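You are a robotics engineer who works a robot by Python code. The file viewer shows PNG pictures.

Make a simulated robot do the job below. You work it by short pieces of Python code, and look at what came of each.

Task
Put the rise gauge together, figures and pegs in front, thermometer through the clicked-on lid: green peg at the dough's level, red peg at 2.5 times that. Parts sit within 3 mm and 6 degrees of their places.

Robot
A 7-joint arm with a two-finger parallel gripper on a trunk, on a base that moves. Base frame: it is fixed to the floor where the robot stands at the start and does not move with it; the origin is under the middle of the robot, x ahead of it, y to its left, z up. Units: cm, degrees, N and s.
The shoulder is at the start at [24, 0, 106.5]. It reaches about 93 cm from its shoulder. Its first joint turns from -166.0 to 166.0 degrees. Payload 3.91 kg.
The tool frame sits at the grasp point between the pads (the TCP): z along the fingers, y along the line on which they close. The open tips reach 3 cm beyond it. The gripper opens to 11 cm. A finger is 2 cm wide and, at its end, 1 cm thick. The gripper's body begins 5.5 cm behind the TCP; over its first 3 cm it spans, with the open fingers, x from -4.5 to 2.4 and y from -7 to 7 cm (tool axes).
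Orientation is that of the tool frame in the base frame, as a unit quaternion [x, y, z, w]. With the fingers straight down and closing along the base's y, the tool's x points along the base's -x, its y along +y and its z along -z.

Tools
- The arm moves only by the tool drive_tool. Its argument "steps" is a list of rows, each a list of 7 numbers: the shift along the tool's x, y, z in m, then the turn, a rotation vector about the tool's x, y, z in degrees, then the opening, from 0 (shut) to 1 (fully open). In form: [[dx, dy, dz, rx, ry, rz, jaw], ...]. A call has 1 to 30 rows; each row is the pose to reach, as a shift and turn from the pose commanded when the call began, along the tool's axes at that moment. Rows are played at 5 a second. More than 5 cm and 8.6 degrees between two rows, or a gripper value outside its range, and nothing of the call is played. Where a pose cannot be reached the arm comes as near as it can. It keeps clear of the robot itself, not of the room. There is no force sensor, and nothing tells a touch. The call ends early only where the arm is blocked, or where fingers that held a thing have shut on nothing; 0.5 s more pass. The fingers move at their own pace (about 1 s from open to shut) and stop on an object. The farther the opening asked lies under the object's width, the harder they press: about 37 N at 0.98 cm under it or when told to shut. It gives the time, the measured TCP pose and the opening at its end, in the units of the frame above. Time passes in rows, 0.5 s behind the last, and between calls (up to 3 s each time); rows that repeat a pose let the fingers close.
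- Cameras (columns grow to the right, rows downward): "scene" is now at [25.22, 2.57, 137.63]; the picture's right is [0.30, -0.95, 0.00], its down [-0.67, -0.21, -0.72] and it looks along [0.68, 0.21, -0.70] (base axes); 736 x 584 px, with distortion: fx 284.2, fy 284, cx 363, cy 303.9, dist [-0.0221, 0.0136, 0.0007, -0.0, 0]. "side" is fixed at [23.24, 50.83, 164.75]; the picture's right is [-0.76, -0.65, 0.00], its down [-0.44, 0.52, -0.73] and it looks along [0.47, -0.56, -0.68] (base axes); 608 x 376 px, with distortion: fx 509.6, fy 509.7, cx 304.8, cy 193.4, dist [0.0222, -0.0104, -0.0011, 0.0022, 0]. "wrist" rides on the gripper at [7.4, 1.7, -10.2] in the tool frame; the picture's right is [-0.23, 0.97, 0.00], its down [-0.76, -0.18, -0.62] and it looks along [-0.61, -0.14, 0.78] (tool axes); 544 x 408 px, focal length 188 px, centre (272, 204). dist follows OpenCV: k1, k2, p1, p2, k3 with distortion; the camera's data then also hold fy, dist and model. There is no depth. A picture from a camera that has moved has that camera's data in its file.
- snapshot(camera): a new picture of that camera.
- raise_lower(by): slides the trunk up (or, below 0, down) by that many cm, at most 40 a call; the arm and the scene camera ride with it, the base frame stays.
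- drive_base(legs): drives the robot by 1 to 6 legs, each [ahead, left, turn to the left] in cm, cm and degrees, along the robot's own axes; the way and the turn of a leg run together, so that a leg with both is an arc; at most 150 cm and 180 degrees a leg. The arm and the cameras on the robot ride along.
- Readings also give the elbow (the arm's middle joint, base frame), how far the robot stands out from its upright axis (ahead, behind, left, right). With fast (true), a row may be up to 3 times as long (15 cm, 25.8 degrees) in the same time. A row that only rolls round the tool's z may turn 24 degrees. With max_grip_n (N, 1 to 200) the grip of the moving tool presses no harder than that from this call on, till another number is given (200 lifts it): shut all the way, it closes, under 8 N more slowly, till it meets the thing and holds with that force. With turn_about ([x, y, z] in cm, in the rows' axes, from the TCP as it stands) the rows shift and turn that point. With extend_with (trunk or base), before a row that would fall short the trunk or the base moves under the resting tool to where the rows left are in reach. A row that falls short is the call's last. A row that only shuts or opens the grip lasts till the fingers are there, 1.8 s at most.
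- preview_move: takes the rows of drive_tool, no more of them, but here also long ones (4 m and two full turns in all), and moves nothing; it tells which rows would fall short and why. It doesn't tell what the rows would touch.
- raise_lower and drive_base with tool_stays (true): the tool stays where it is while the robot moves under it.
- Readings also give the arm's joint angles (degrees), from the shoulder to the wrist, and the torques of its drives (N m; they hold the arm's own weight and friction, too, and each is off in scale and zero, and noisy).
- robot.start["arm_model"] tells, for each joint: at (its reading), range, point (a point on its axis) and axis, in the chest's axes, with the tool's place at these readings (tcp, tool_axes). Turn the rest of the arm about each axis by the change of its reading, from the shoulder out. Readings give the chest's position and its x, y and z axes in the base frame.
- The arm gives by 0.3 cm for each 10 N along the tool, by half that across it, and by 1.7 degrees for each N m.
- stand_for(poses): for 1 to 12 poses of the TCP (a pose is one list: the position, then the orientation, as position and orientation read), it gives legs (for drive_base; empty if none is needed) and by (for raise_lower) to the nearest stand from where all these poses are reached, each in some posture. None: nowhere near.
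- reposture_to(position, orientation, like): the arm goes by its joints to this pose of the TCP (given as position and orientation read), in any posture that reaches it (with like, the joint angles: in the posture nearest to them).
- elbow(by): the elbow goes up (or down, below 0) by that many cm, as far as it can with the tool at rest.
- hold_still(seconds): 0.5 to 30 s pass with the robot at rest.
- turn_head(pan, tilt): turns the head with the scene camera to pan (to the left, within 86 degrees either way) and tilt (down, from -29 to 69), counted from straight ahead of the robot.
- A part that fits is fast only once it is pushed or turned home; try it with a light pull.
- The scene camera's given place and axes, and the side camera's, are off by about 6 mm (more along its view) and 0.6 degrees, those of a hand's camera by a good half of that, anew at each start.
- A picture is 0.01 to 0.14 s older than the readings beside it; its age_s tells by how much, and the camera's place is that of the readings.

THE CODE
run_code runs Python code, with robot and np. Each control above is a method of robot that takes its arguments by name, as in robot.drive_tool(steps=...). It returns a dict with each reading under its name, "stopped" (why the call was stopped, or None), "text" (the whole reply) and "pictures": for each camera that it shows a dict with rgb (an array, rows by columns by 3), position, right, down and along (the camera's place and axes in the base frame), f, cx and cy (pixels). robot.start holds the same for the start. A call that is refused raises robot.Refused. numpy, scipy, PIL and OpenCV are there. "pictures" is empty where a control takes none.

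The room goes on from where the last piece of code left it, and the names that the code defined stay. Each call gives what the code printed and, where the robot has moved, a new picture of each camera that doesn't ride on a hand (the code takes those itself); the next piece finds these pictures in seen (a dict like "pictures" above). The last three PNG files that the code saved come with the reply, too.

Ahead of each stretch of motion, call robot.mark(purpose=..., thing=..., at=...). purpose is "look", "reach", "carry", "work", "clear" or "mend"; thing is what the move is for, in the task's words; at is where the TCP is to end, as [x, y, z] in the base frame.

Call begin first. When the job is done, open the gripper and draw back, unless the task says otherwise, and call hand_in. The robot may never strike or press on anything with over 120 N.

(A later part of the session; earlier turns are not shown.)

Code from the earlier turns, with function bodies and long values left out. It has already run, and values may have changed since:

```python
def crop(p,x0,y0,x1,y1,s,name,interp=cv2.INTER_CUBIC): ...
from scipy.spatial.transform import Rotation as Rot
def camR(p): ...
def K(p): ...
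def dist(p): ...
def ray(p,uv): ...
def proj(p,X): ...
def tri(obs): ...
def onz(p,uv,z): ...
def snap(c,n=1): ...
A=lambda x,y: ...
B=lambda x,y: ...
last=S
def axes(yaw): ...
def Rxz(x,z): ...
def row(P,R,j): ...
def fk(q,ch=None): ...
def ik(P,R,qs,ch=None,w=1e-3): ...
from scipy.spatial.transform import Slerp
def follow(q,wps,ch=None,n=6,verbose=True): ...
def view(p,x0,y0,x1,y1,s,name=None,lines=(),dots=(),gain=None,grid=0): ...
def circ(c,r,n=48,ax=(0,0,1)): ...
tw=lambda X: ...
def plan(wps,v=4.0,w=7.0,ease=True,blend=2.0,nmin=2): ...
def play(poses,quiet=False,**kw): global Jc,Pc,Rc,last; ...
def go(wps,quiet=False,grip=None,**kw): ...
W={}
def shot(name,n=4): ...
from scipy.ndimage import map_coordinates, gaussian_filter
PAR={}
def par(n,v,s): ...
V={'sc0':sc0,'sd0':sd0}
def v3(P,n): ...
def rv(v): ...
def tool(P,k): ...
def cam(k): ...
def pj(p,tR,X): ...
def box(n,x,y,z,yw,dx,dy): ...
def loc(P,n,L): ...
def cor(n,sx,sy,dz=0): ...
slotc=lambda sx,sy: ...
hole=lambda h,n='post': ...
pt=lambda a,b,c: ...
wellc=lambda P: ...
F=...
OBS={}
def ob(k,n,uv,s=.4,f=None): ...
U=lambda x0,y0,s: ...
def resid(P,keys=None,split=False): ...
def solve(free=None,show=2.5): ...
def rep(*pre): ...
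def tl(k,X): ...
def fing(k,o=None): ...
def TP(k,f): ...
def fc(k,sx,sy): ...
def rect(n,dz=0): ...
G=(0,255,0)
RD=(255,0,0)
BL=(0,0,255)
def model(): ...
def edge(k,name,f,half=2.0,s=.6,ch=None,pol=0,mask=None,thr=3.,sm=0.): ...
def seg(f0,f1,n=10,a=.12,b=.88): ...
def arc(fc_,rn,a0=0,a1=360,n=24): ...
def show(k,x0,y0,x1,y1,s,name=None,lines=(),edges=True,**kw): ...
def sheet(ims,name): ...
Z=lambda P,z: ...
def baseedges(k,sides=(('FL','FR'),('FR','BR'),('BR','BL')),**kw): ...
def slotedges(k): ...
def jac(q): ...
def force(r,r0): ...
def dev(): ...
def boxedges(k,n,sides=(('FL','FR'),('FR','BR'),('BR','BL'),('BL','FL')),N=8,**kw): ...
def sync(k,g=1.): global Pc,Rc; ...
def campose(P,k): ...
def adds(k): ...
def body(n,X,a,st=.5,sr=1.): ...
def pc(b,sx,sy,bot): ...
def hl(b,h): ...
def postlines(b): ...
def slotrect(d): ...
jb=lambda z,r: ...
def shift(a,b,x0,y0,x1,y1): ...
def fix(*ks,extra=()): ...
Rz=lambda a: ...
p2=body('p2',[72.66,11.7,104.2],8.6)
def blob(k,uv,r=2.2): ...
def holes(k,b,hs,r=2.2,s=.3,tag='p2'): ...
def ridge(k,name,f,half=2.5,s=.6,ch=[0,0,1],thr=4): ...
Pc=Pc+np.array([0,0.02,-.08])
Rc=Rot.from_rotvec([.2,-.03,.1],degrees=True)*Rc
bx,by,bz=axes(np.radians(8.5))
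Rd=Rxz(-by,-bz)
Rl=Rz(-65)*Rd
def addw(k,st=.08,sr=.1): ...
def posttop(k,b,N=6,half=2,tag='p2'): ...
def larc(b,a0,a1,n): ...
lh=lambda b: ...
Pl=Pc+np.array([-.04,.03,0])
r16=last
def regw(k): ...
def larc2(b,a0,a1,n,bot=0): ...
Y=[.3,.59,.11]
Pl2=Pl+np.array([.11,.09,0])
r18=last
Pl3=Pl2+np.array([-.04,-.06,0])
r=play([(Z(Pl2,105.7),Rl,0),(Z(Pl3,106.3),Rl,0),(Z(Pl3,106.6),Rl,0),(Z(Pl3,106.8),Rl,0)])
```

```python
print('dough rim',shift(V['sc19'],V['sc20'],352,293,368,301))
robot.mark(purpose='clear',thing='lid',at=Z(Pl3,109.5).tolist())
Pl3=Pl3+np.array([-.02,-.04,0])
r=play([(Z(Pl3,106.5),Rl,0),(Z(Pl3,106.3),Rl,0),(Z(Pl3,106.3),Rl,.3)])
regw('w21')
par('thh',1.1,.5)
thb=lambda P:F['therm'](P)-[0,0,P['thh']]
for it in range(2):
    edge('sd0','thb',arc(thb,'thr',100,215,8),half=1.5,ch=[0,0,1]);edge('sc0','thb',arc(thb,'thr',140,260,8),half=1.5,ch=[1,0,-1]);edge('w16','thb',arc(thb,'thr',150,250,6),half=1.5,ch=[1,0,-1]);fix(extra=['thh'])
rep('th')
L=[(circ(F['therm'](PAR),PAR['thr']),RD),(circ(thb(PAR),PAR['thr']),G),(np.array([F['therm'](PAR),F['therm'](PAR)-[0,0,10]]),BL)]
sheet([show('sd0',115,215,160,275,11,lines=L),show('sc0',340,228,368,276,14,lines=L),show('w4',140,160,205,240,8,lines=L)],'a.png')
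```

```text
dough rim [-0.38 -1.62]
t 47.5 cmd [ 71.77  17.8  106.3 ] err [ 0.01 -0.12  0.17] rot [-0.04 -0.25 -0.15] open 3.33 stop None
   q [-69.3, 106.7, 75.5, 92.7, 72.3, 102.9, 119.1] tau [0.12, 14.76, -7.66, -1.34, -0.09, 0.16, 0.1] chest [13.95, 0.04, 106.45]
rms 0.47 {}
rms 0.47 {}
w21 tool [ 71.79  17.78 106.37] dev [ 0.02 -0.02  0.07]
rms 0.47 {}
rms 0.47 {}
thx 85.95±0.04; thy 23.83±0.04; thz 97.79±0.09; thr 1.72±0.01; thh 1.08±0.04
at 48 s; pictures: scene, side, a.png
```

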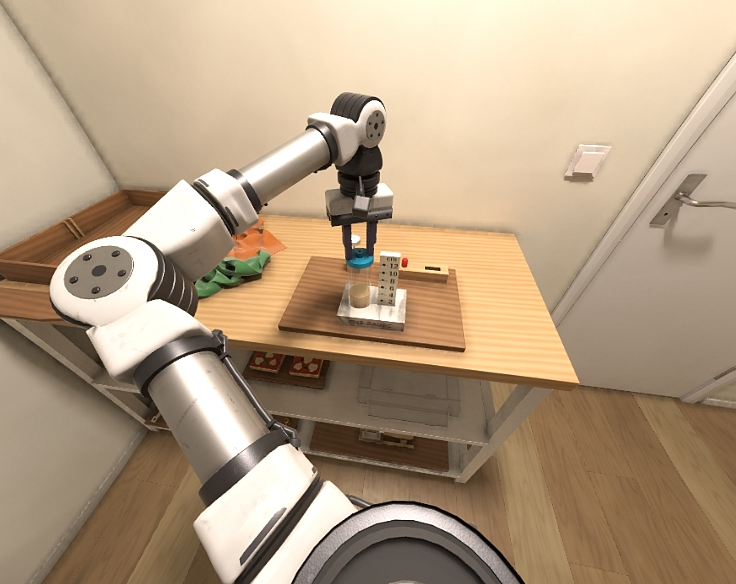

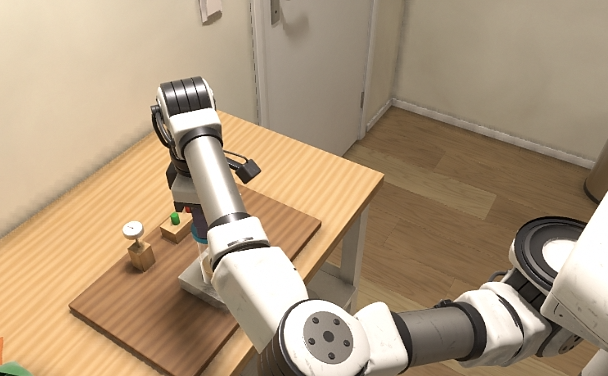

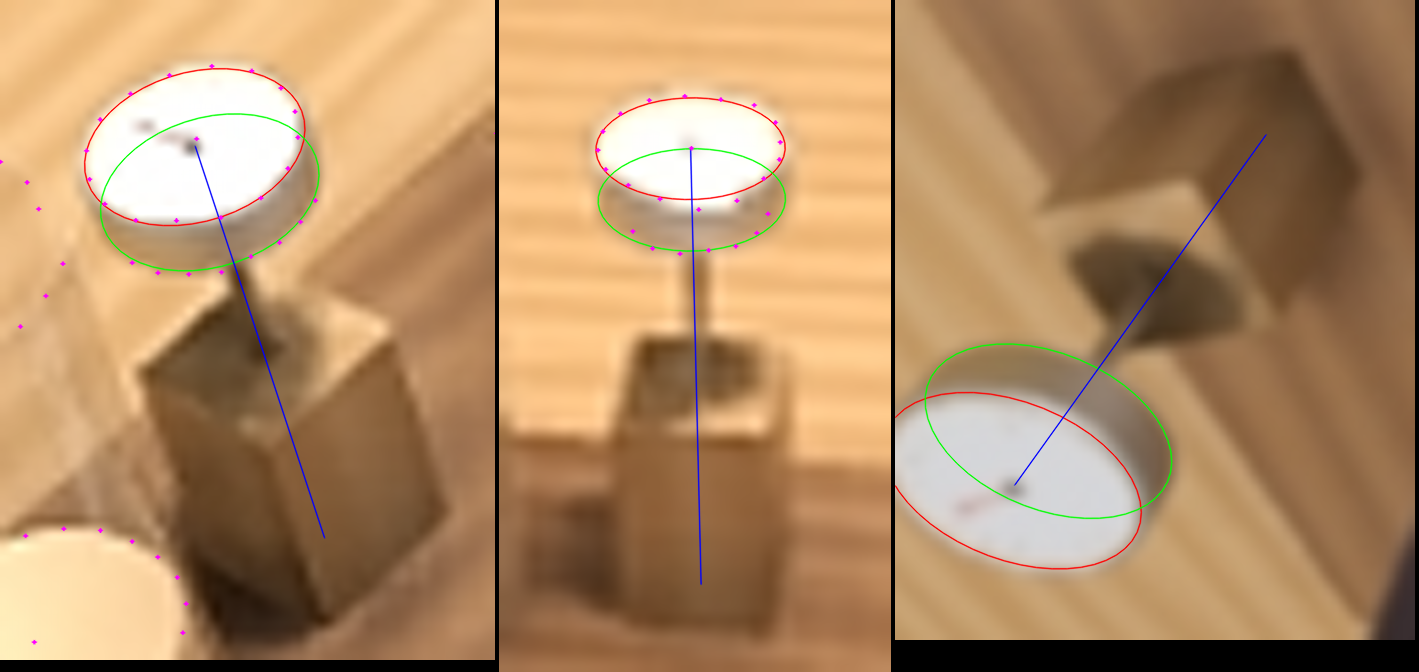

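```python
Pc=Pc+np.array([0,-.03,0]);Rc=Rot.from_rotvec([.05,-.2,-.15],degrees=True)*Rc
Th=F['therm'](PAR);P0=Pc.copy()
robot.mark(purpose='reach',thing='thermometer',at=Z(Th,99.35).tolist())
r=go([(Z(P0,109.8),Rl,.32,1.8),(Z(P0*.4+Th*.6,109.3),Rz(-25)*Rd,.45),(Z(Th,104.5),Rd,.47),(Z(Th,99.35),Rd,.47,1.8)],v=3,blend=1.2);print(dev())
p=shot('w22');addw('w22');V['sc22']=snap('scene',4);V['sd22']=snap('side',4)
L=[(circ(F['therm'](PAR),PAR['thr']),RD)]+model()[:2]+postlines(p2)
show('w22',150,0,544,270,3,'a.png',lines=L);
```

```text
t 51.6 cmd [85.95 23.83 99.35] err [-0.1  -0.11  0.11] rot [-0.32 -0.02  0.1 ] open 4.96 stop None
   q [-47.9, 103.3, 91.2, 52.6, 78.4, 97.1, 76.0] tau [0.29, 20.19, -6.65, -0.83, -0.07, -0.02, 0.07] chest [13.96, 0.05, 106.44]
[-0.08 -0.05  0.11]
at 52 s; pictures: scene, side, a.png
```

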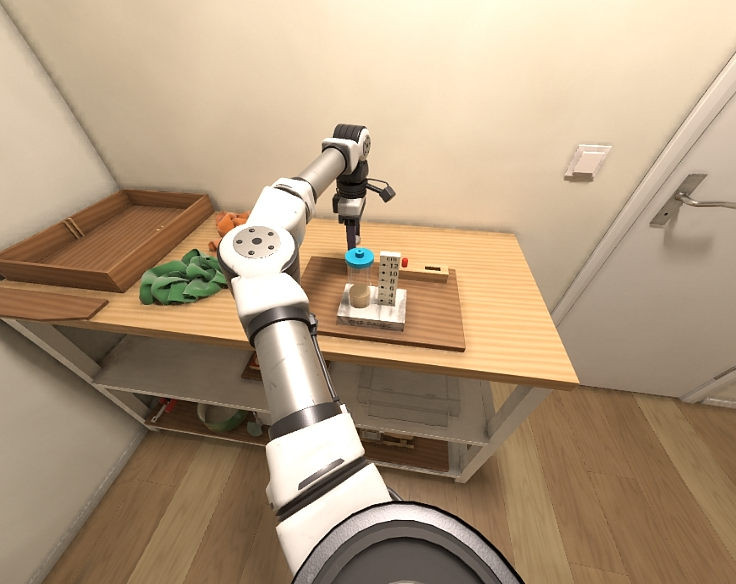

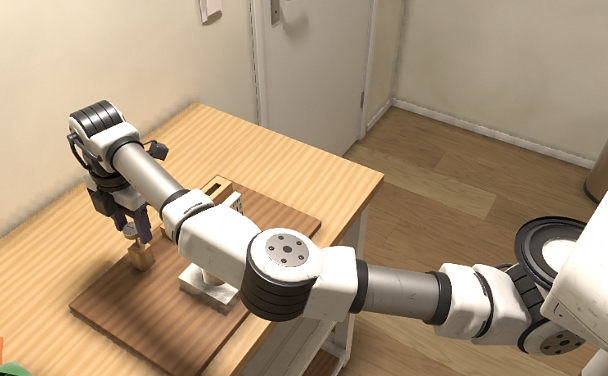

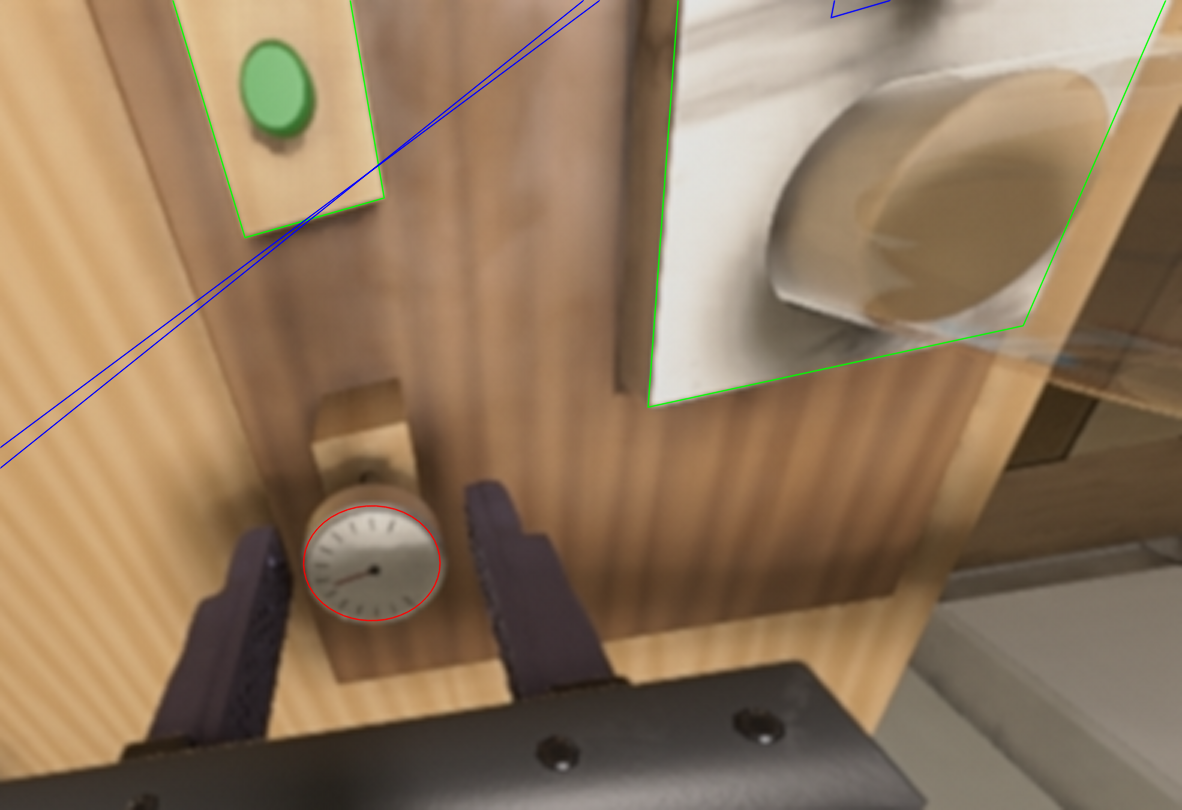

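```python
u=U(150,0,3);ob('w22','therm',blob('w22',u(374,570),2));boxedges('w22','rack ',(('BL','FL'),));edge('w22','e rackFL',seg(F['rack FL'],F['rack FR'],6,.03,.2));edge('w22','e baseBR',seg(F['base BL'],F['base BR'],8,.03,.5));edge('w22','e baseBL',seg(F['base BL'],F['base FL'],8,.05,.6))
edge('w22','e green',arc(F['green top'],'pegr',n=12),half=2,ch=[1,0,0]);solve(show=1.6);rep('gx','gy','peg','th');print(tool(PAR,'w22')[0]-Pc)
P0=Pc.copy();H=np.array([71.77,17.76,104.35])
play([(P0,Rd,0.)],max_grip_n=25);shot('w23')
assert 3<last['opening']<3.9
robot.mark(purpose='carry',thing='thermometer',at=Z(H,107.1).tolist())
r=go([(Z(P0,106.5),Rd,0,1.8),(Z(P0*.85+H*.15,114),Rd,0),(Z(P0*.45+H*.55,118.3),Rd,0),(Z(H,118.3),Rd,0),(Z(H,117),Rd,0,1.5)],v=3,blend=1.2);print(dev())
p=shot('w24',6);addw('w24');V['sc24']=snap('scene',6);V['sd24']=snap('side',6);adds('sc24')
L=postlines(p2)+[(rect('base'),G)]
sheet([show('w24',210,70,340,230,6,lines=L,grid=20),show('sc24',330,185,410,300,8,lines=L,grid=20)],'a.png')
```

```text
rms 0.47 {('w1', 'f-11'): 2.1, ('w13', 'p2h8'): 1.8}
thx 85.93±0.03; thy 23.83±0.04; thz 97.82±0.08; thr 1.72±0.01; gx 87.44±0.04; gy 14.30±0.04; pegz 92.77±0.09; pegr 0.72±0.01; thh 1.09±0.05
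[-0.06 -0.09  0.02]
t 52.7 cmd [85.95 23.83 99.35] err [-0.09 -0.11  0.1 ] rot [-0.32 -0.02  0.26] open 3.44 stop None
   q [-47.9, 103.3, 91.2, 52.6, 78.4, 97.0, 76.0] tau [-0.08, 20.49, -6.96, -0.7, -0.07, 0.06, 0.09] chest [13.96, 0.05, 106.44]
t 56.0 cmd [ 71.77  17.76 117.  ] err [-0.02  0.   -0.04] rot [-0.32 -0.02  0.26] open 3.44 stop None
   q [-67.2, 119.4, 75.2, 80.3, 61.8, 107.5, 59.8] tau [-0.68, 14.32, -8.01, -2.12, -0.06, 0.04, 0.1] chest [13.97, 0.05, 106.48]
[-0.01  0.04  0.  ]
at 56 s; pictures: scene, side, a.png
```

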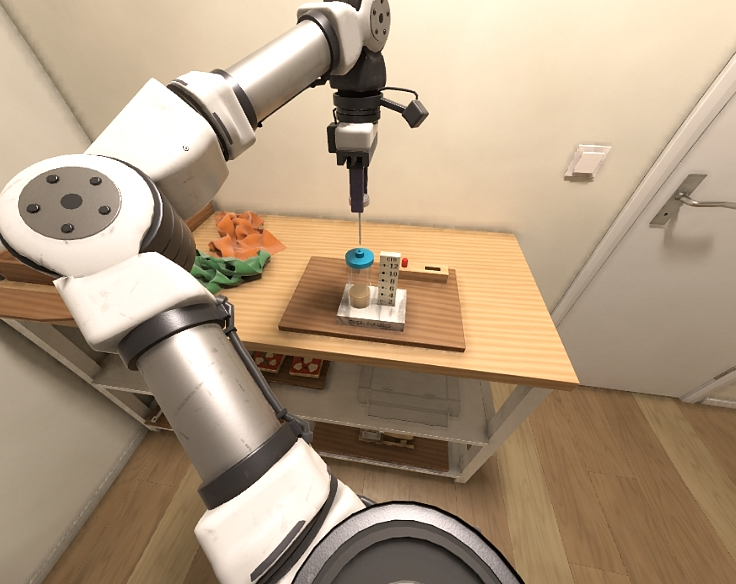

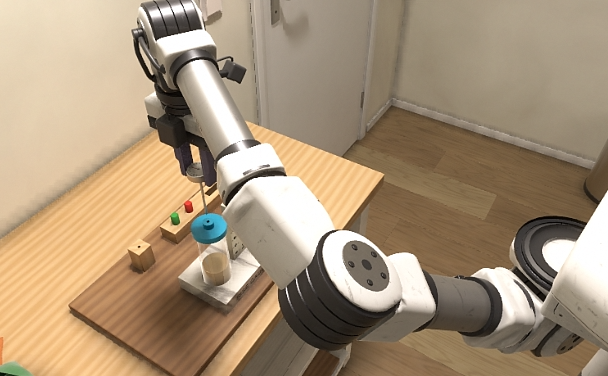

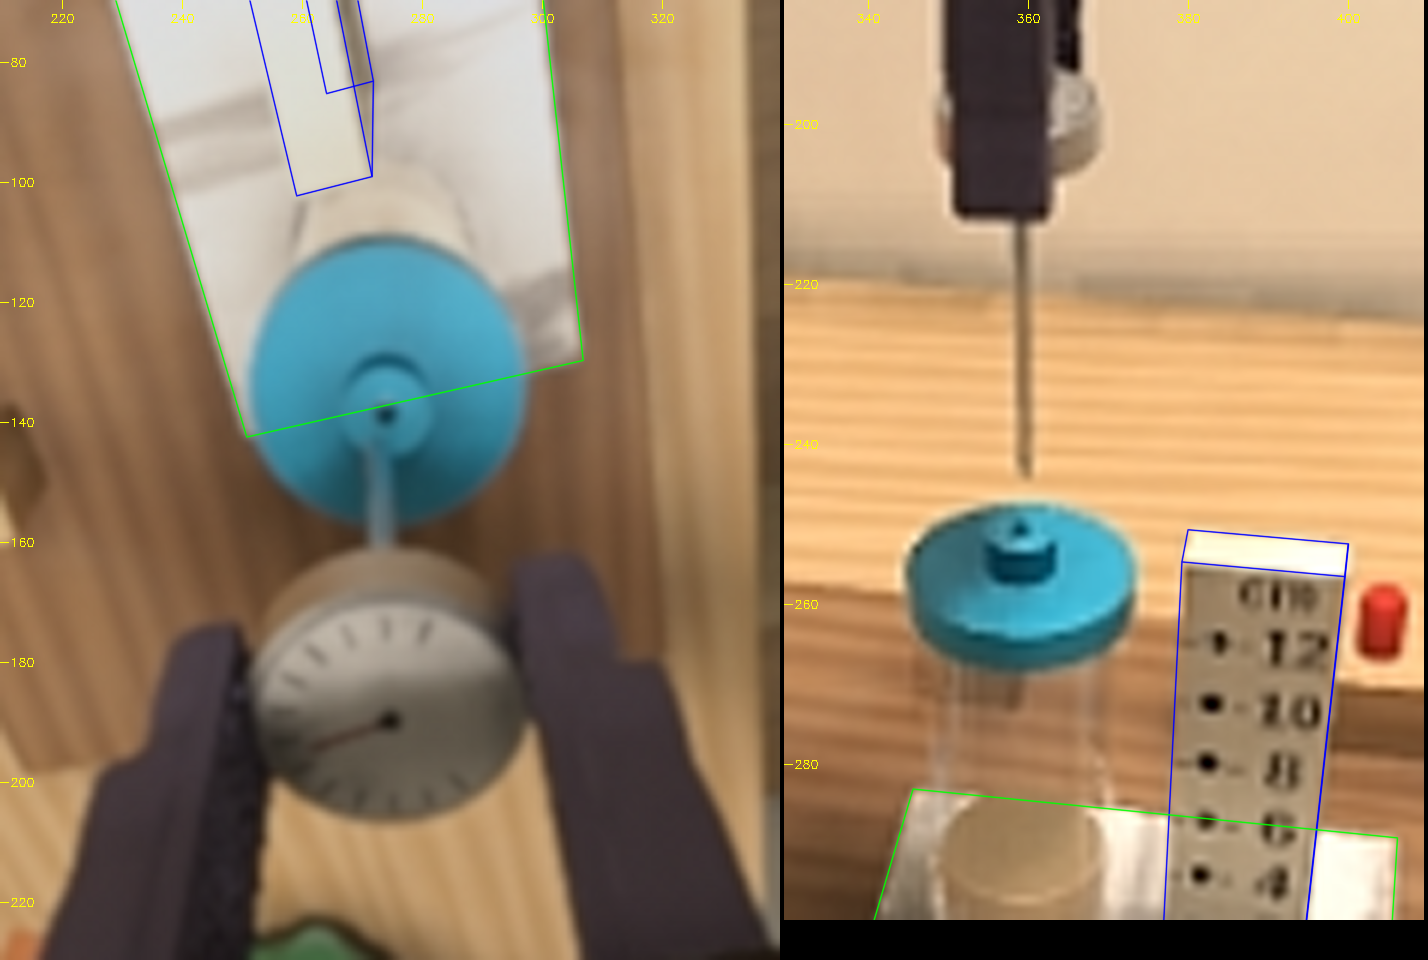

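```python
l4=body('l4',[71.77,17.76,103.3],0,.3,.2)
for n,v in(('s0x',71.77),('s0y',17.76),('s1x',71.9),('s1y',17.7),('s0z',115.45)):par(n,v,.5)
s0=pt('s0x','s0y','s0z');s1=lambda P:np.array([P['s1x'],P['s1y'],105.8])
def stem(z0,z1,n=10): return seg(s0,s1,n,(115.45-z0)/9.65,(115.45-z1)/9.65)
def centre(k,name,f,ch,half=3.,s=.3):
    p=V[k];uv=pj(p,campose(PAR,k),f(PAR));tg=np.gradient(uv,axis=0);tg/=np.linalg.norm(tg,axis=1)[:,None];nr=np.stack([tg[:,1],-tg[:,0]],1)
    ts=np.linspace(-half,half,41);Q=uv[:,None]+nr[:,None]*ts[None,:,None];I=map_coordinates(p['rgb']@np.array(ch,float),[Q[...,1],Q[...,0]],order=1)
    bg=I[:,:1]+(I[:,-1:]-I[:,:1])*np.linspace(0,1,41);w=I-bg;w=np.clip(w-.25*w.max(1,keepdims=True),0,None);c=(w*ts).sum(1)/(w.sum(1)+1e-9)
    OBS[(k,name)]=('e',f,uv+nr*c[:,None],s,nr)
ob('w24','s0',blob('w24',U(210,70,6)(390,720),2),.4,s0)
for it in range(3):
    baseedges('w24');baseedges('sc24',(('FL','FR'),('FR','BR')));holes('sc24',p2,range(2,14,2))
    for k,r_ in(('w24',3),('sc24',1.8),('sd24',2),('w21',4)): ob(k,'l4h',blob(k,proj(cam(k),lh(l4)(PAR))[0],r_),.25,lh(l4))
    edge('w24','l4a',larc2(l4,-30,75,8),ch=[-1,0,1]);edge('w24','l4b',larc2(l4,125,220,8),ch=[-1,0,1]);edge('w24','l4c',larc2(l4,245,310,6),ch=[0,0,1],half=1)
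    edge('sc24','l4a',larc2(l4,0,345,24),ch=Y,half=1.2);edge('sd24','l4a',larc2(l4,0,345,24),ch=[0,0,1],half=1.2)
    centre('w24','stem',stem(111,107,8),[1,0,0],half=5,s=.4);centre('sc24','stem',stem(112,106.3,14),[-.3,-.6,-.1]);centre('sd24','stem',stem(112,107,10),[-.5,0,1],half=2.5,s=.8)
    fix('w24','sc24','w21',extra=['l4','s0','s1'])
rep('l4','s0','s1');print(tool(PAR,'w24')[0])
L=[(np.array([s0(PAR),s1(PAR)]),RD),(larc2(l4,0,360,49)(PAR),RD)]
sheet([show('w24',245,105,302,195,9,lines=L),show('sc24',340,200,380,275,11,lines=L),show('sd24',182,160,232,245,10,lines=L)],'a.png')
```

```text
rms 0.48 {}
rms 0.48 {}
rms 0.48 {}
l4t0 71.71±0.02; l4r0 0.00±0.19; l4t1 17.71±0.02; l4r1 -0.05±0.19; l4t2 103.36±0.03; l4r2 0.00±0.20; s0x 71.76±0.04; s0y 17.70±0.06; s1x 71.93±0.03; s1y 17.63±0.04; s0z 115.57±0.12
[ 71.74  17.71 116.94]
at 56 s; pictures: a.png
```

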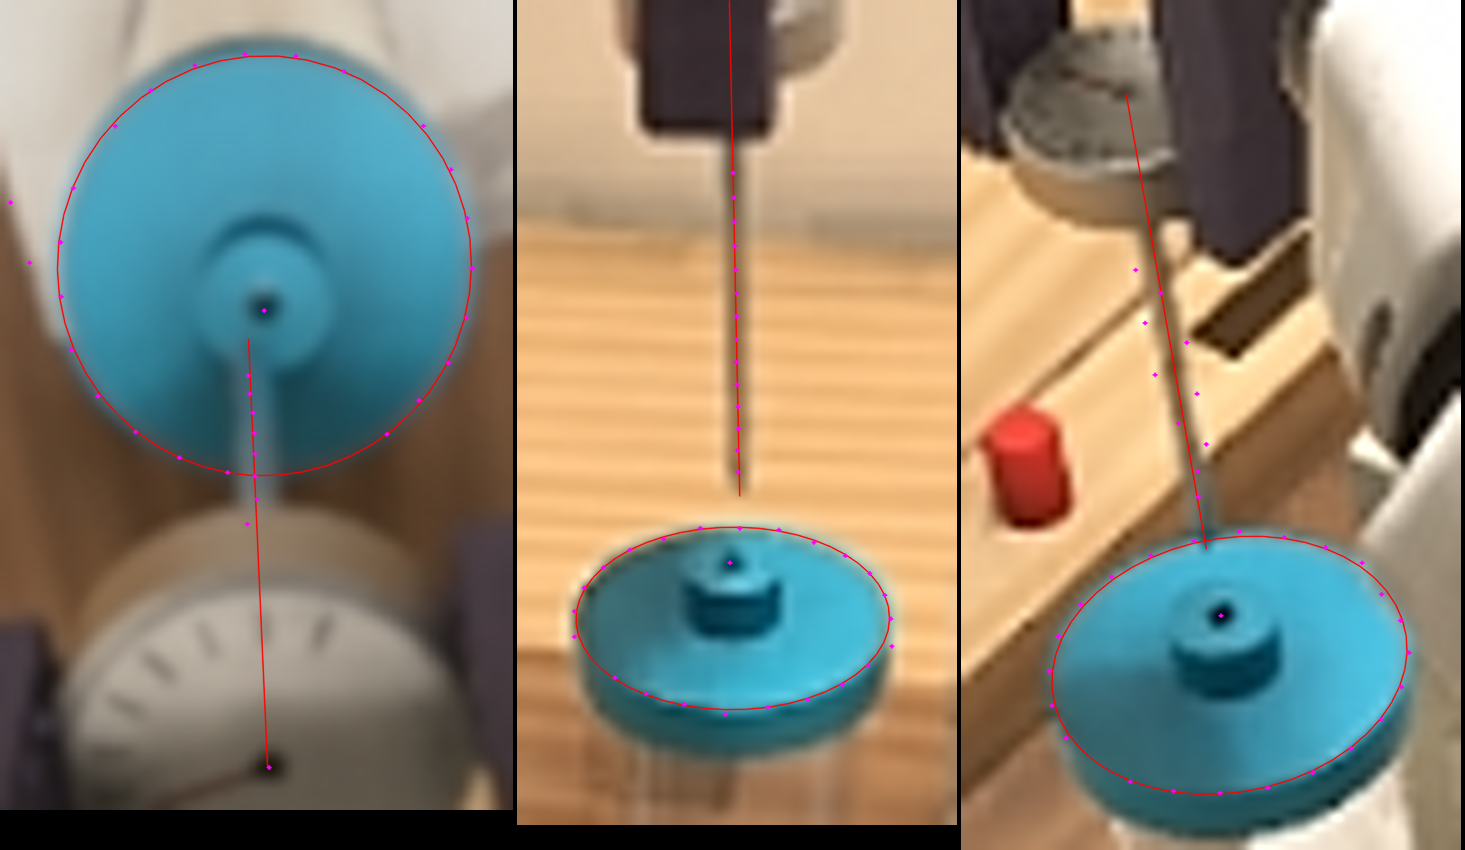

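```python
for it in range(2):
    centre('sd24','stem',stem(110.5,107,10),[-1,0,0],half=3,s=.3);centre('w24','stem',stem(110,106.8,8),[1,0,0],half=5,s=.4);fix(extra=['s0','s1'])
rep('s0','s1')
def align(a,b):
    a=a/np.linalg.norm(a);b=np.array(b,float)/np.linalg.norm(b);c=np.cross(a,b);return Rot.from_rotvec(c/np.linalg.norm(c)*np.arctan2(np.linalg.norm(c),a@b))
t=tool(PAR,'w24')[0];dR=align(s1(PAR)-s0(PAR),[0,0,-1]);H=lh(l4)(PAR)
tip=t+dR.apply(s1(PAR)-t);Pt=Pc+Z(H-tip,0);Rt=dR*Rc;print(dR.as_rotvec(degrees=True),Pt);r24=last
sl=Slerp([0,1],Rot.concatenate([Rc,Rt]))
r=play([(Z((Pc+Pt)/2,116.7),sl(.6),0),(Z(Pt,116.3),Rt,0),(Z(Pt,116.0),Rt,0),(Z(Pt,115.85),Rt,0)]);print(dev())
p=shot('w25',6);addw('w25');V['sc25']=snap('scene',6);V['sd25']=snap('side',6);adds('sc25')
for k in('w24','sc24','sd24'):OBS.pop((k,'stem'))
OBS.pop(('w24','s0'))
for n,v in(('s0x',H[0]),('s0y',H[1]),('s1x',H[0]),('s1y',H[1]),('s0z',114.4)):par(n,v,.3)
def stem(z0,z1,n=10): return seg(s0,s1,n,(114.4-z0)/8.6,(114.4-z1)/8.6)
ob('w25','s0',blob('w25',U(210,70,6)(390,720),2),.4,s0)
for it in range(3):
    baseedges('w25');baseedges('sc25',(('FL','FR'),('FR','BR')));holes('sc25',p2,range(2,14,2))
    edge('w25','l4a',larc2(l4,-30,75,8),ch=[-1,0,1]);edge('w25','l4b',larc2(l4,125,220,8),ch=[-1,0,1]);edge('w25','l4c',larc2(l4,245,310,6),ch=[0,0,1],half=1)
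    edge('sc25','l4a',larc2(l4,0,345,24),ch=Y,half=1.2)
    centre('w25','stem',stem(109.3,106,8),[1,0,0],half=5,s=.4);centre('sc25','stem',stem(111,105.8,14),[-.3,-.6,-.1]);centre('sd25','stem',stem(110.5,107,10),[-1,0,0],half=3,s=.3)
    fix('w25','sc25',extra=['s0','s1'])
rep('l4t','s0','s1');print(tool(PAR,'w25')[0])
L=[(np.array([H,H+[0,0,10]]),RD)]
sheet([show('w25',245,105,302,195,9,lines=L),show('sc25',340,200,380,275,11,lines=L),show('sd25',182,160,232,245,10,lines=L)],'a.png')
```

```text
rms 0.47 {}
rms 0.47 {}
s0x 71.75±0.03; s0y 17.70±0.05; s1x 71.93±0.02; s1y 17.63±0.03; s0z 115.57±0.09
[0.43 1.06 0.  ] [ 71.76  17.75 117.  ]
t 57.2 cmd [ 71.76  17.75 115.85] err [-0.09 -0.   -0.05] rot [-0.25 -0.16  0.42] open 3.44 stop None
   q [-67.1, 118.8, 76.1, 81.2, 62.2, 107.3, 59.4] tau [-0.33, 14.31, -7.59, -2.13, -0.03, 0.0, 0.04] chest [13.99, -0.01, 106.61]
[-0.08  0.08  0.06]
rms 0.48 {}
rms 0.48 {}
rms 0.48 {}
l4t0 71.71±0.02; l4t1 17.71±0.02; l4t2 103.36±0.03; s0x 71.72±0.03; s0y 17.79±0.05; s1x 71.75±0.02; s1y 17.74±0.03; s0z 114.46±0.10
[ 71.74  17.76 115.86]
at 57 s; pictures: scene, side, a.png
```

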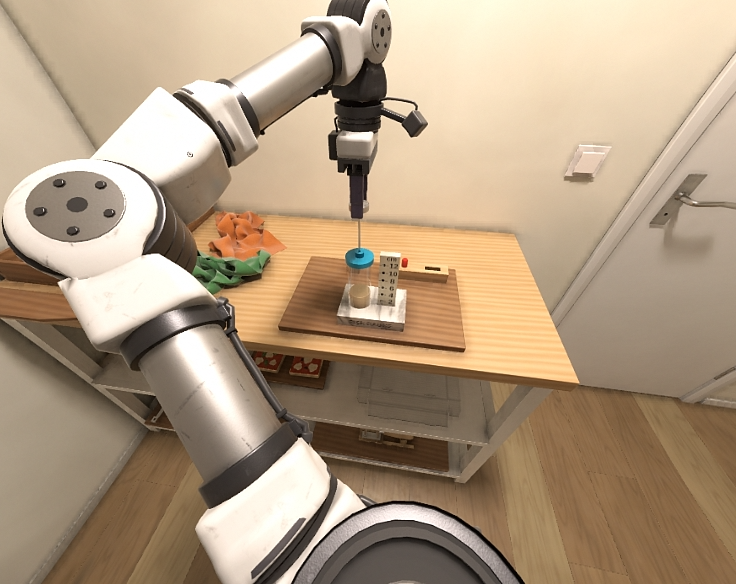

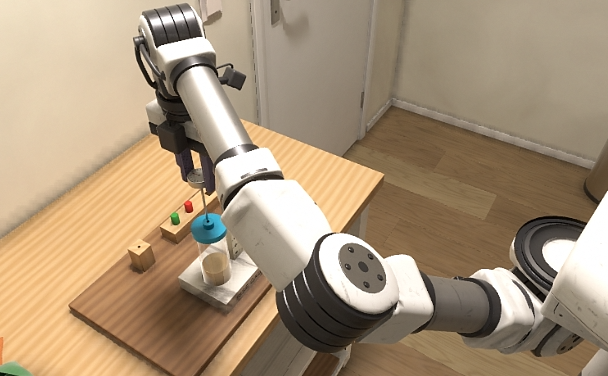

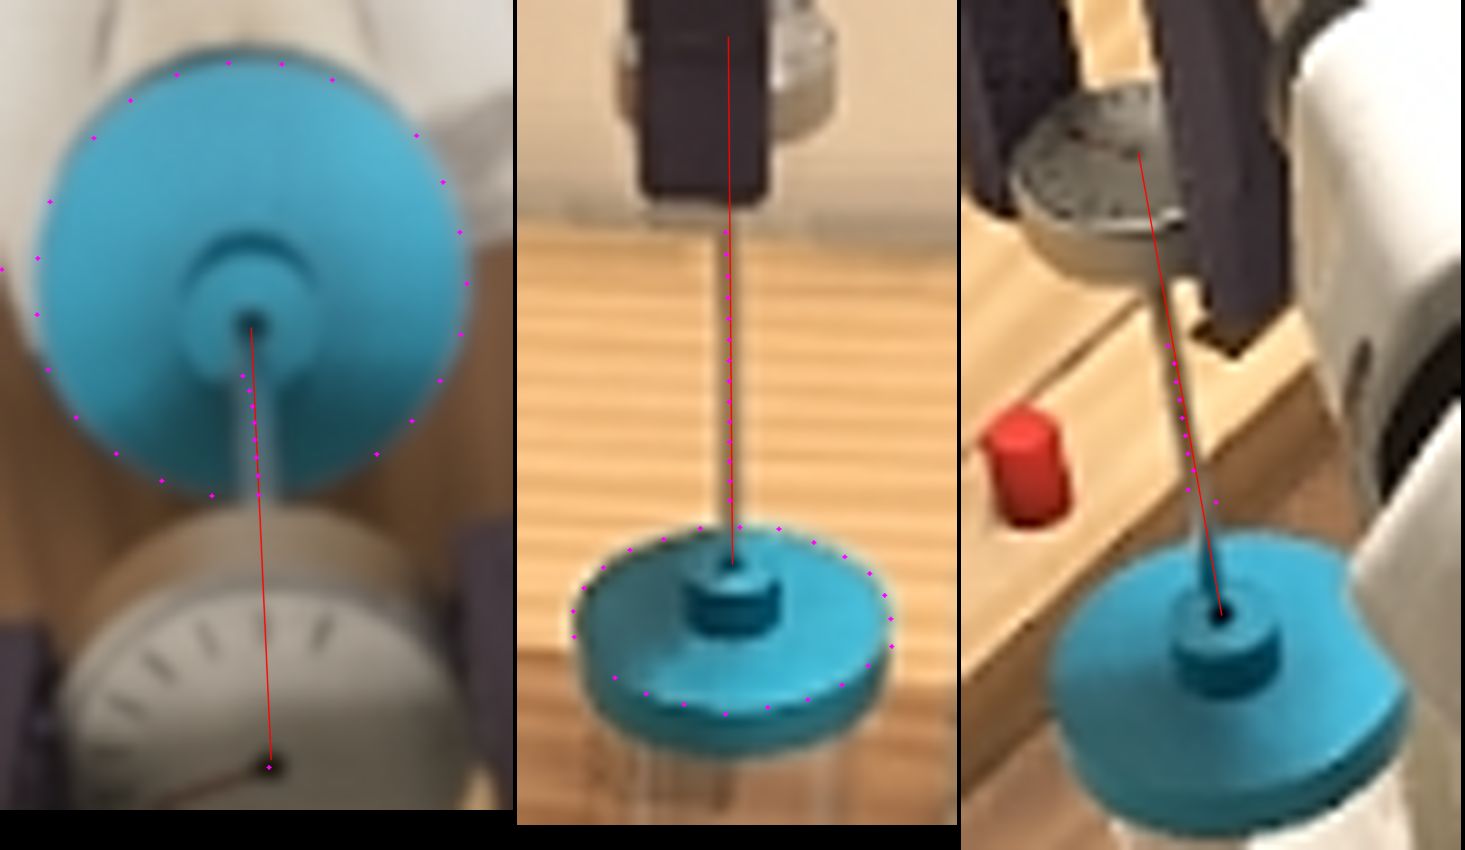

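```python
Pt=Pc+np.array([-.04,-.025,0]);r25=last
r=play([(Z(Pt,z),Rt,0) for z in(115.75,115.55,115.35,115.1,114.9)]);print(force(r,r25),dev())
p=shot('w26',3);addw('w26');V['sc26']=snap('scene',3);V['sd26']=snap('side',3)
print('head in hand',shift(W['w25'],W['w26'],255,160,297,210),'lid',shift(V['sd25'],V['sd26'],188,222,226,246))
sheet([show('w26',245,105,302,195,8),show('sc26',340,200,380,275,10),show('sd26',182,160,232,245,9)],'a.png')
```

```text
t 58.7 cmd [ 71.72  17.73 114.9 ] err [ 0.03 -0.05 -0.07] rot [-0.25 -0.16  0.42] open 3.44 stop None
   q [-67.6, 118.1, 76.4, 82.7, 62.6, 106.4, 58.9] tau [-0.36, 14.37, -8.02, -2.19, 0.01, -0.01, 0.03] chest [13.99, -0.01, 106.6]
[0.12 0.06 0.82] [ 0.01  0.06 -0.08]
head in hand [-0.04 -0.05] lid [ 0.02 -0.04]
at 59 s; pictures: scene, side, a.png
```

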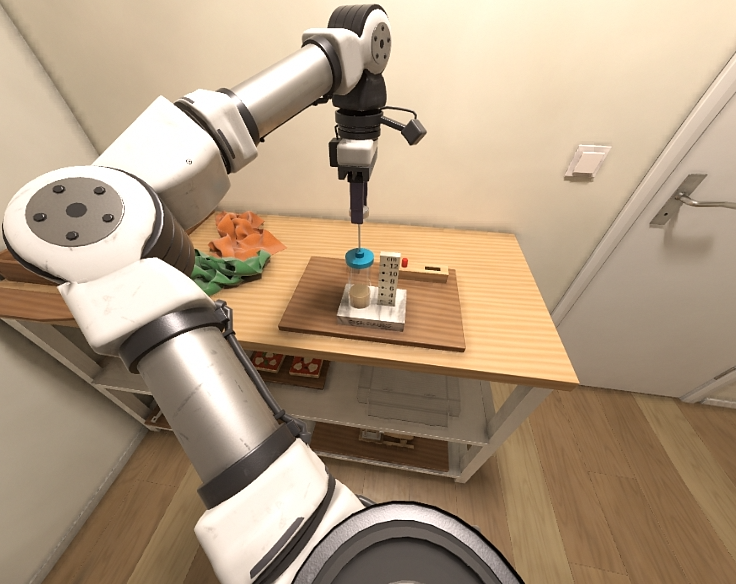

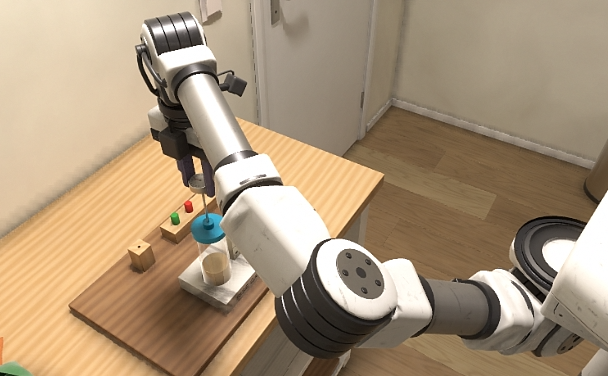

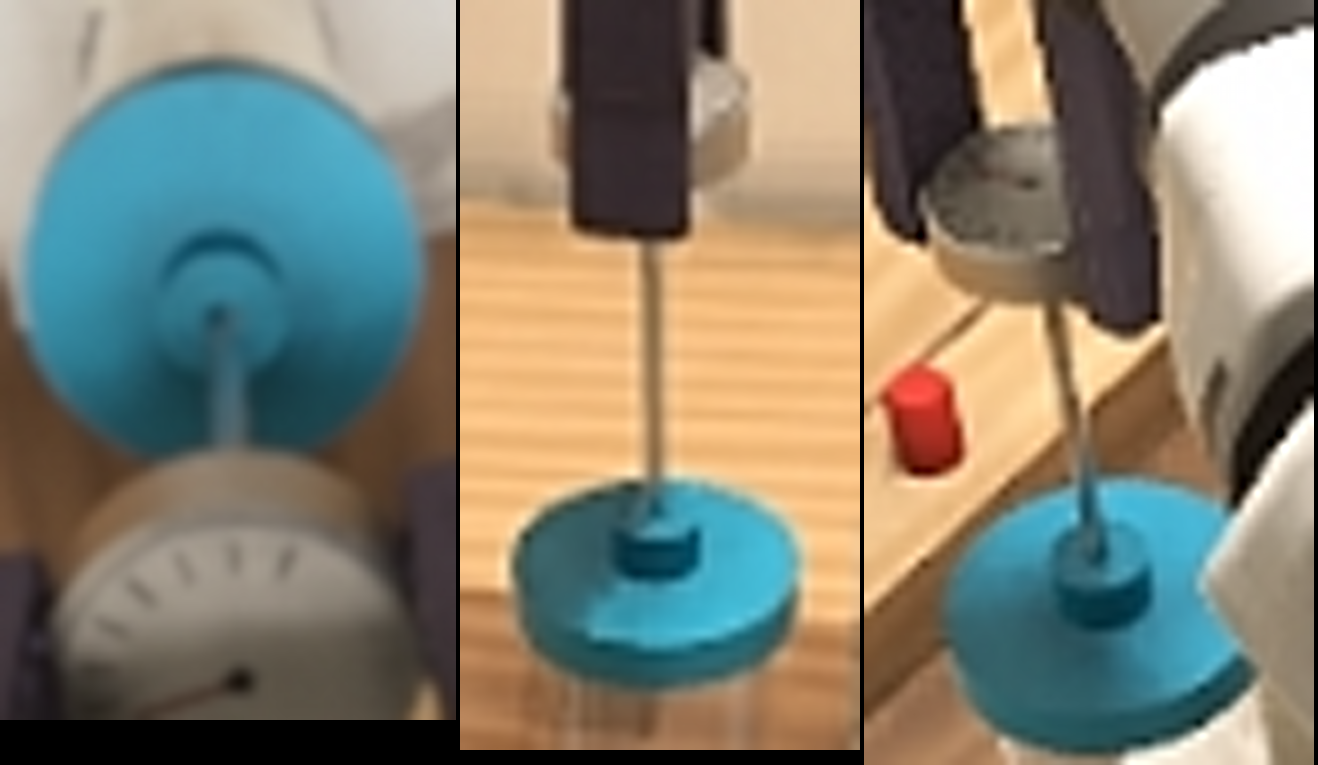

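```python
robot.mark(purpose='carry',thing='thermometer',at=Z(Pt,106.9).tolist())
r=go([(Z(Pt,107.8),Rt,0),(Z(Pt,106.65),Rt,0,.5)],v=.9,blend=1);print(force(r,W['w18']['r']),dev())
p=shot('w27',3);addw('w27');V['sc27']=snap('scene',4);V['sd27']=snap('side',3)
print('head in hand',shift(W['w25'],W['w27'],262,172,290,205))
sheet([show('w27',190,40,350,230,4,lines=postlines(p2)+[(rect('base'),G)]),show('sc27',335,220,405,320,8)],'a.png')
```

```text
t 61.4 cmd [ 71.72  17.73 106.65] err [ 0.02 -0.1   0.49] rot [-0.4  -0.33  0.26] open 3.44 stop None
   q [-69.9, 112.3, 80.1, 91.6, 67.1, 99.3, 55.8] tau [-0.2, 11.31, -5.24, -0.38, -0.1, 0.02, 0.03] chest [13.94, -0.02, 106.64]
[ 0.   -0.24 -9.3 ] [-0.03 -0.    0.43]
head in hand [-0.19 -0.14]
at 61 s; pictures: scene, side, a.png
```

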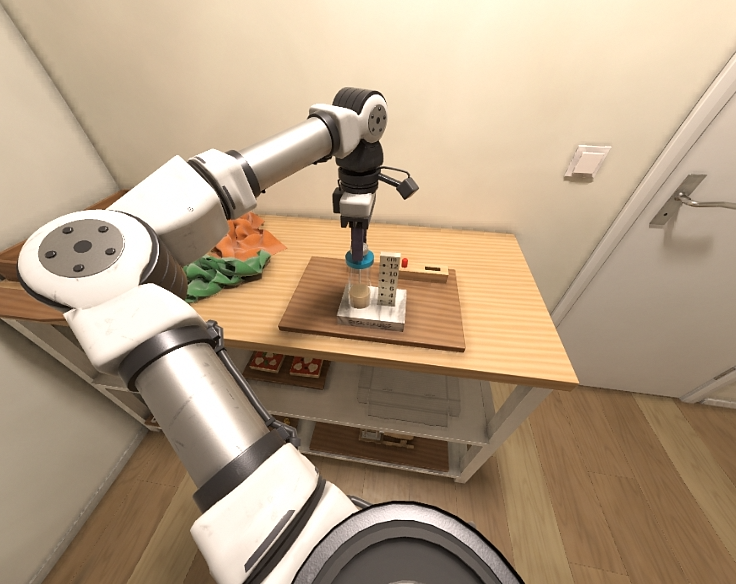

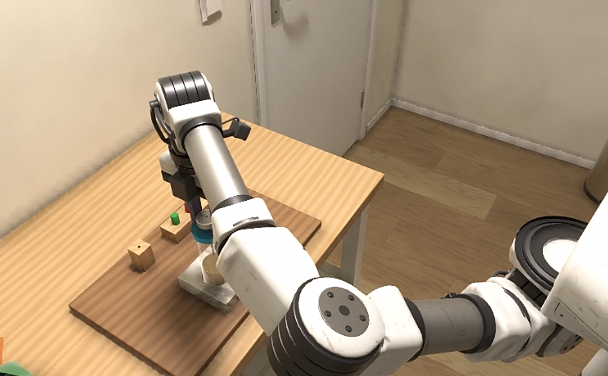

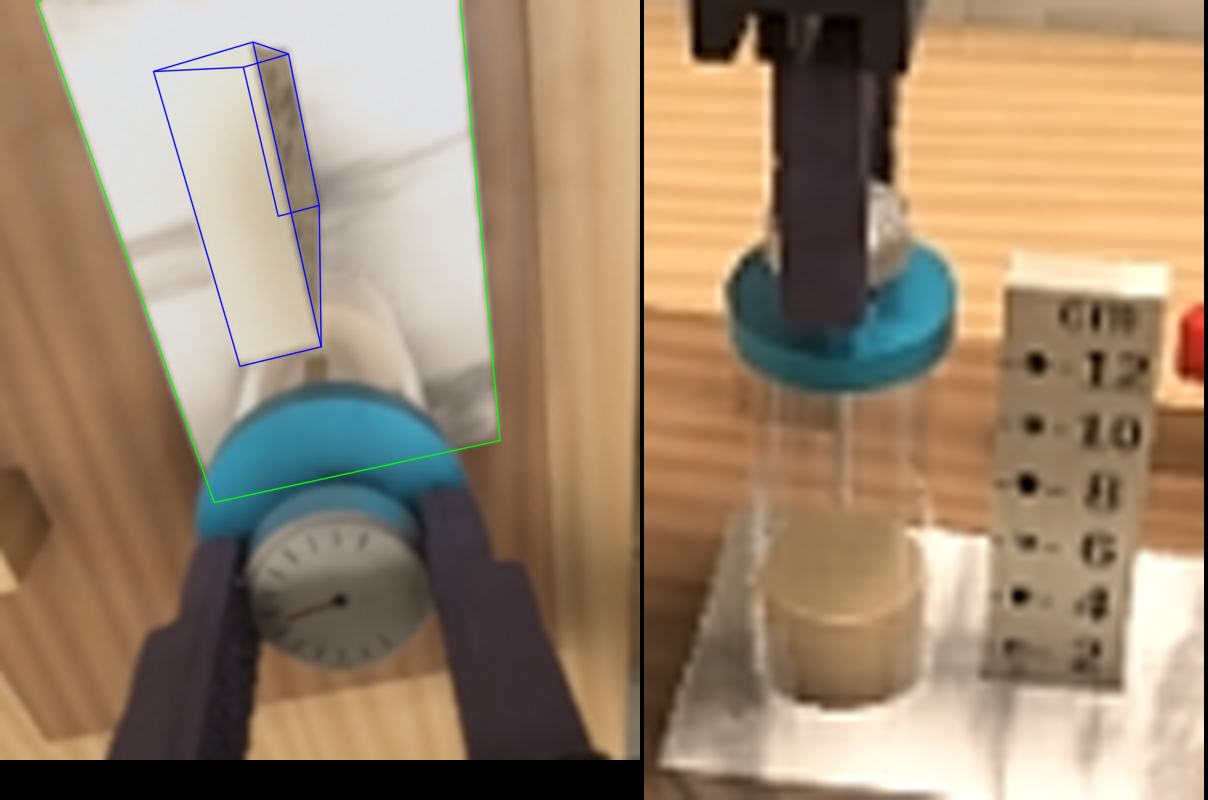

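```python
def pegposes(a,az=0,psi=0):
    a=np.radians(a)
    Rg=Rz(az)*Rxz(-by,-bz*np.cos(a)+by*np.sin(a));Ri=Rot.from_rotvec(bx*np.radians(psi))*Rxz(bz,bx*np.cos(a)-bz*np.sin(a));return Rg,Ri
hold=np.array([0,0,2.2])
def route(a,az,psi,peg,h):
    Rg,Ri=pegposes(a,az,psi);g=Z(F[peg](PAR),PAR['rackz']+1.6);Pg=g-Rg.apply(hold)
    Hh=hl(p2,h)(PAR);Pi=Hh-bx*1.6-Ri.apply(hold);sl=Slerp([0,1],Rot.concatenate([Rg,Ri]))
    return [(Pg+[0,0,6],Rg),(Pg,Rg),(Pg+[0,0,5],Rg),([83,6,106],sl(.15)),([73,2,108],sl(.5)),([65,5,104],sl(.85)),(Pi-bx*2.5,Ri),(Pi,Ri)]
for a in(30,35,40):
  for az in(0,35):
    for psi in(0,30,-30):
        rt=route(a,az,psi,'green top',4)
        r=robot.preview_move(steps=[row(Pc+[0,0,4],Rc,.4)]+[row(P,R,.3) for P,R in rt]);print(a,az,psi,r['text'][:170])
```

```text
30 0 0 would fall short: row 8 (row 8: joint 4 at its end (1 is at the shoulder); short by 9.2 cm and 15.0 degrees; another posture of the arm reaches the last pose; with extend
30 0 30 would fall short: row 8, 9 (row 8: joint 4 at its end (1 is at the shoulder); short by 10.4 cm and 16.0 degrees; another posture of the arm reaches the last pose; with ex
30 0 -30 every row is in reach
30 35 0 would fall short: row 8 (row 8: joint 4 at its end (1 is at the shoulder); short by 8.2 cm and 12.0 degrees; another posture of the arm reaches the last pose; with extend
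30 35 30 would fall short: row 8 (row 8: joint 4 at its end (1 is at the shoulder); short by 8.5 cm and 12.0 degrees; another posture of the arm reaches the last pose; with extend
30 35 -30 every row is in reach
35 0 0 would fall short: row 8 (row 8: joint 4 at its end (1 is at the shoulder); short by 3.6 cm and 6.0 degrees; another posture of the arm reaches the last pose; with extend_
35 0 30 would fall short: row 8 (row 8: joint 4 at its end (1 is at the shoulder); short by 6.0 cm and 9.0 degrees; another posture of the arm reaches the last pose; with extend_
35 0 -30 every row is in reach
35 35 0 would fall short: row 2, 3, 4, 8 (row 2: joint 6 at its end (1 is at the shoulder); short by 0.9 cm and 2.0 degrees; another posture of the arm reaches the last pose; wit
35 35 30 would fall short: row 2, 3, 4, 8 (row 2: joint 6 at its end (1 is at the shoulder); short by 0.9 cm and 2.0 degrees; another posture of the arm reaches the last pose; wit
35 35 -30 would fall short: row 2, 3, 4 (row 2: joint 6 at its end (1 is at the shoulder); short by 0.9 cm and 2.0 degrees; another posture of the arm reaches the last pose; with e
40 0 0 every row is in reach
40 0 30 every row is in reach
40 0 -30 every row is in reach
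40 35 0 would fall short: row 2, 3, 4 (row 2: joint 3, 6 at its end (1 is at the shoulder); short by 1.6 cm and 4.0 degrees; another posture of the arm reaches the last pose; wit
40 35 30 would fall short: row 2, 3, 4 (row 2: joint 3, 6 at its end (1 is at the shoulder); short by 1.6 cm and 4.0 degrees; another posture of the arm reaches the last pose; wit
40 35 -30 would fall short: row 2, 3, 4 (row 2: joint 3, 6 at its end (1 is at the shoulder); short by 1.6 cm and 4.0 degrees; another posture of the arm reaches the last pose; wit
at 61 s; pictures: scene, side
```

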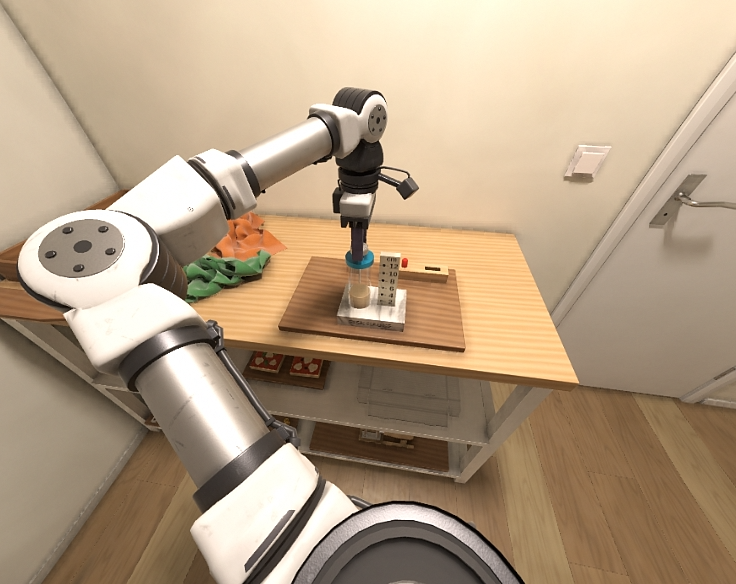

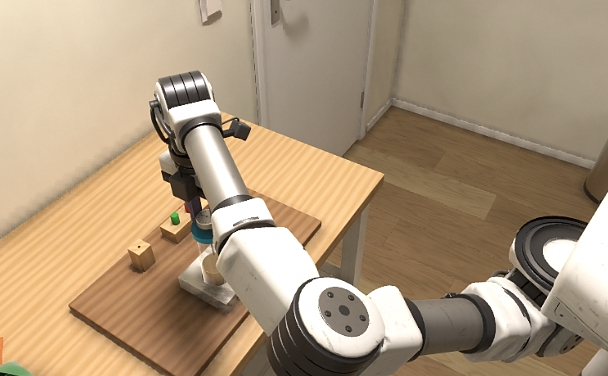

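```python
for a,psi in((35,-15),(38,-10),(40,0),(40,-12)):
    for peg,h in(('green top',4),('red top',10)):
        rt=route(a,0,psi,peg,h);Pi,Ri=rt[-1]
        r=robot.preview_move(steps=[row(Pc+[0,0,4],Rc,.4)]+[row(P,R,.3) for P,R in rt]+[row(Pi-bx*d,Ri,.3) for d in(3,3.5,4,4.5,5)]);print(a,psi,peg,r['text'][:110])
Rg,Ri=pegposes(38,0,-10)
follow(np.array(last['joint angles']),route(38,0,-10,'green top',4))
for it in range(2):
    for k in('w13','w16','sd0','sc0','w6'):
        edge(k,'e red',arc(F['red top'],'pegr',-70,70,6) if k!='w6' else arc(F['red top'],'pegr',20,170,6),half=1.5,ch=[0,1,0])
        edge(k,'e green',arc(F['green top'],'pegr',-70,70,6) if k!='w6' else arc(F['green top'],'pegr',20,170,6),half=1.5,ch=[1,0,0])
    fix(extra=['gx','gy','rx','ry','peg'])
rep('gx','gy','rx','ry','peg','rack')
L=[(circ(Z(F[n](PAR),z),.7),c) for n in('red top','green top') for z,c in((PAR['pegz'],BL),(PAR['rackz'],(255,255,255)))]
sheet([show('w13',132,150,192,195,10,lines=L),show('sd0',163,195,200,232,12,lines=L)],'a.png')
```

```text
35 -15 green top would fall short: row 11, 12, 13, 14 (row 11: joint 4 at its end (1 is at the shoulder); short by 0.5 cm and 0
35 -15 red top would fall short: row 13, 14 (row 13: joint 4 at its end (1 is at the shoulder); short by 0.7 cm and 0.0 degre
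38 -10 green top would fall short: row 12, 13, 14 (row 12: joint 4 at its end (1 is at the shoulder); short by 0.5 cm and 0.0 d
38 -10 red top would fall short: row 14 (row 14: joint 4 at its end (1 is at the shoulder); short by 0.5 cm and 0.0 degrees; 
40 0 green top would fall short: row 12, 13, 14 (row 12: joint 4 at its end (1 is at the shoulder); short by 0.6 cm and 0.0 d
40 0 red top would fall short: row 14 (row 14: joint 4 at its end (1 is at the shoulder); short by 0.4 cm and 0.0 degrees; 
40 -12 green top would fall short: row 13, 14 (row 13: joint 4 at its end (1 is at the shoulder); short by 0.3 cm and 0.0 degre
40 -12 red top every row is in reach
[87.64 12.96 99.95] [-28. 110. 109.  58.  95. 106.  59.] 0.0 elbow [ 56.  13. 118.]
[87.64 12.96 93.95] [-29. 105. 111.  61.  97. 102.  55.] 0.0 elbow [ 56.  14. 115.]
[87.64 12.96 98.95] [-28. 109. 110.  59.  95. 105.  58.] 0.0 elbow [ 56.  13. 117.]
[ 83   6 106] [-34. 116.  98.  72.  84. 108.  35.] 0.0 elbow [ 53.  15. 122.]
[ 73   2 108] [-60. 117.  77. 107.  77.  89. -16.] 0.0 elbow [ 43.  26. 124.]
[ 65   5 104] [-86. 104.  69. 141. 100.  70. -62.] 0.0 elbow [ 30.  34. 117.]
[66.05 11.97 95.42] [-97.  87.  86. 145. 132.  62. -71.] 0.0 elbow [ 23.  36. 105.]
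[68.52 12.34 95.42] [-94.  87.  87. 141. 131.  61. -70.] 0.0 elbow [ 25.  36. 105.]
rms 0.49 {}
rms 0.49 {}
rackx 88.37±0.04; racky 7.94±0.04; rackz 90.61±0.08; racka 8.54±0.15; rackdx 4.03±0.05; rackdy 18.01±0.04; gx 87.44±0.02; gy 14.29±0.01; rx 88.00±0.03; ry 10.38±0.03; pegz 92.71±0.03; pegr 0.71±0.01
at 61 s; pictures: scene, side, a.png
```

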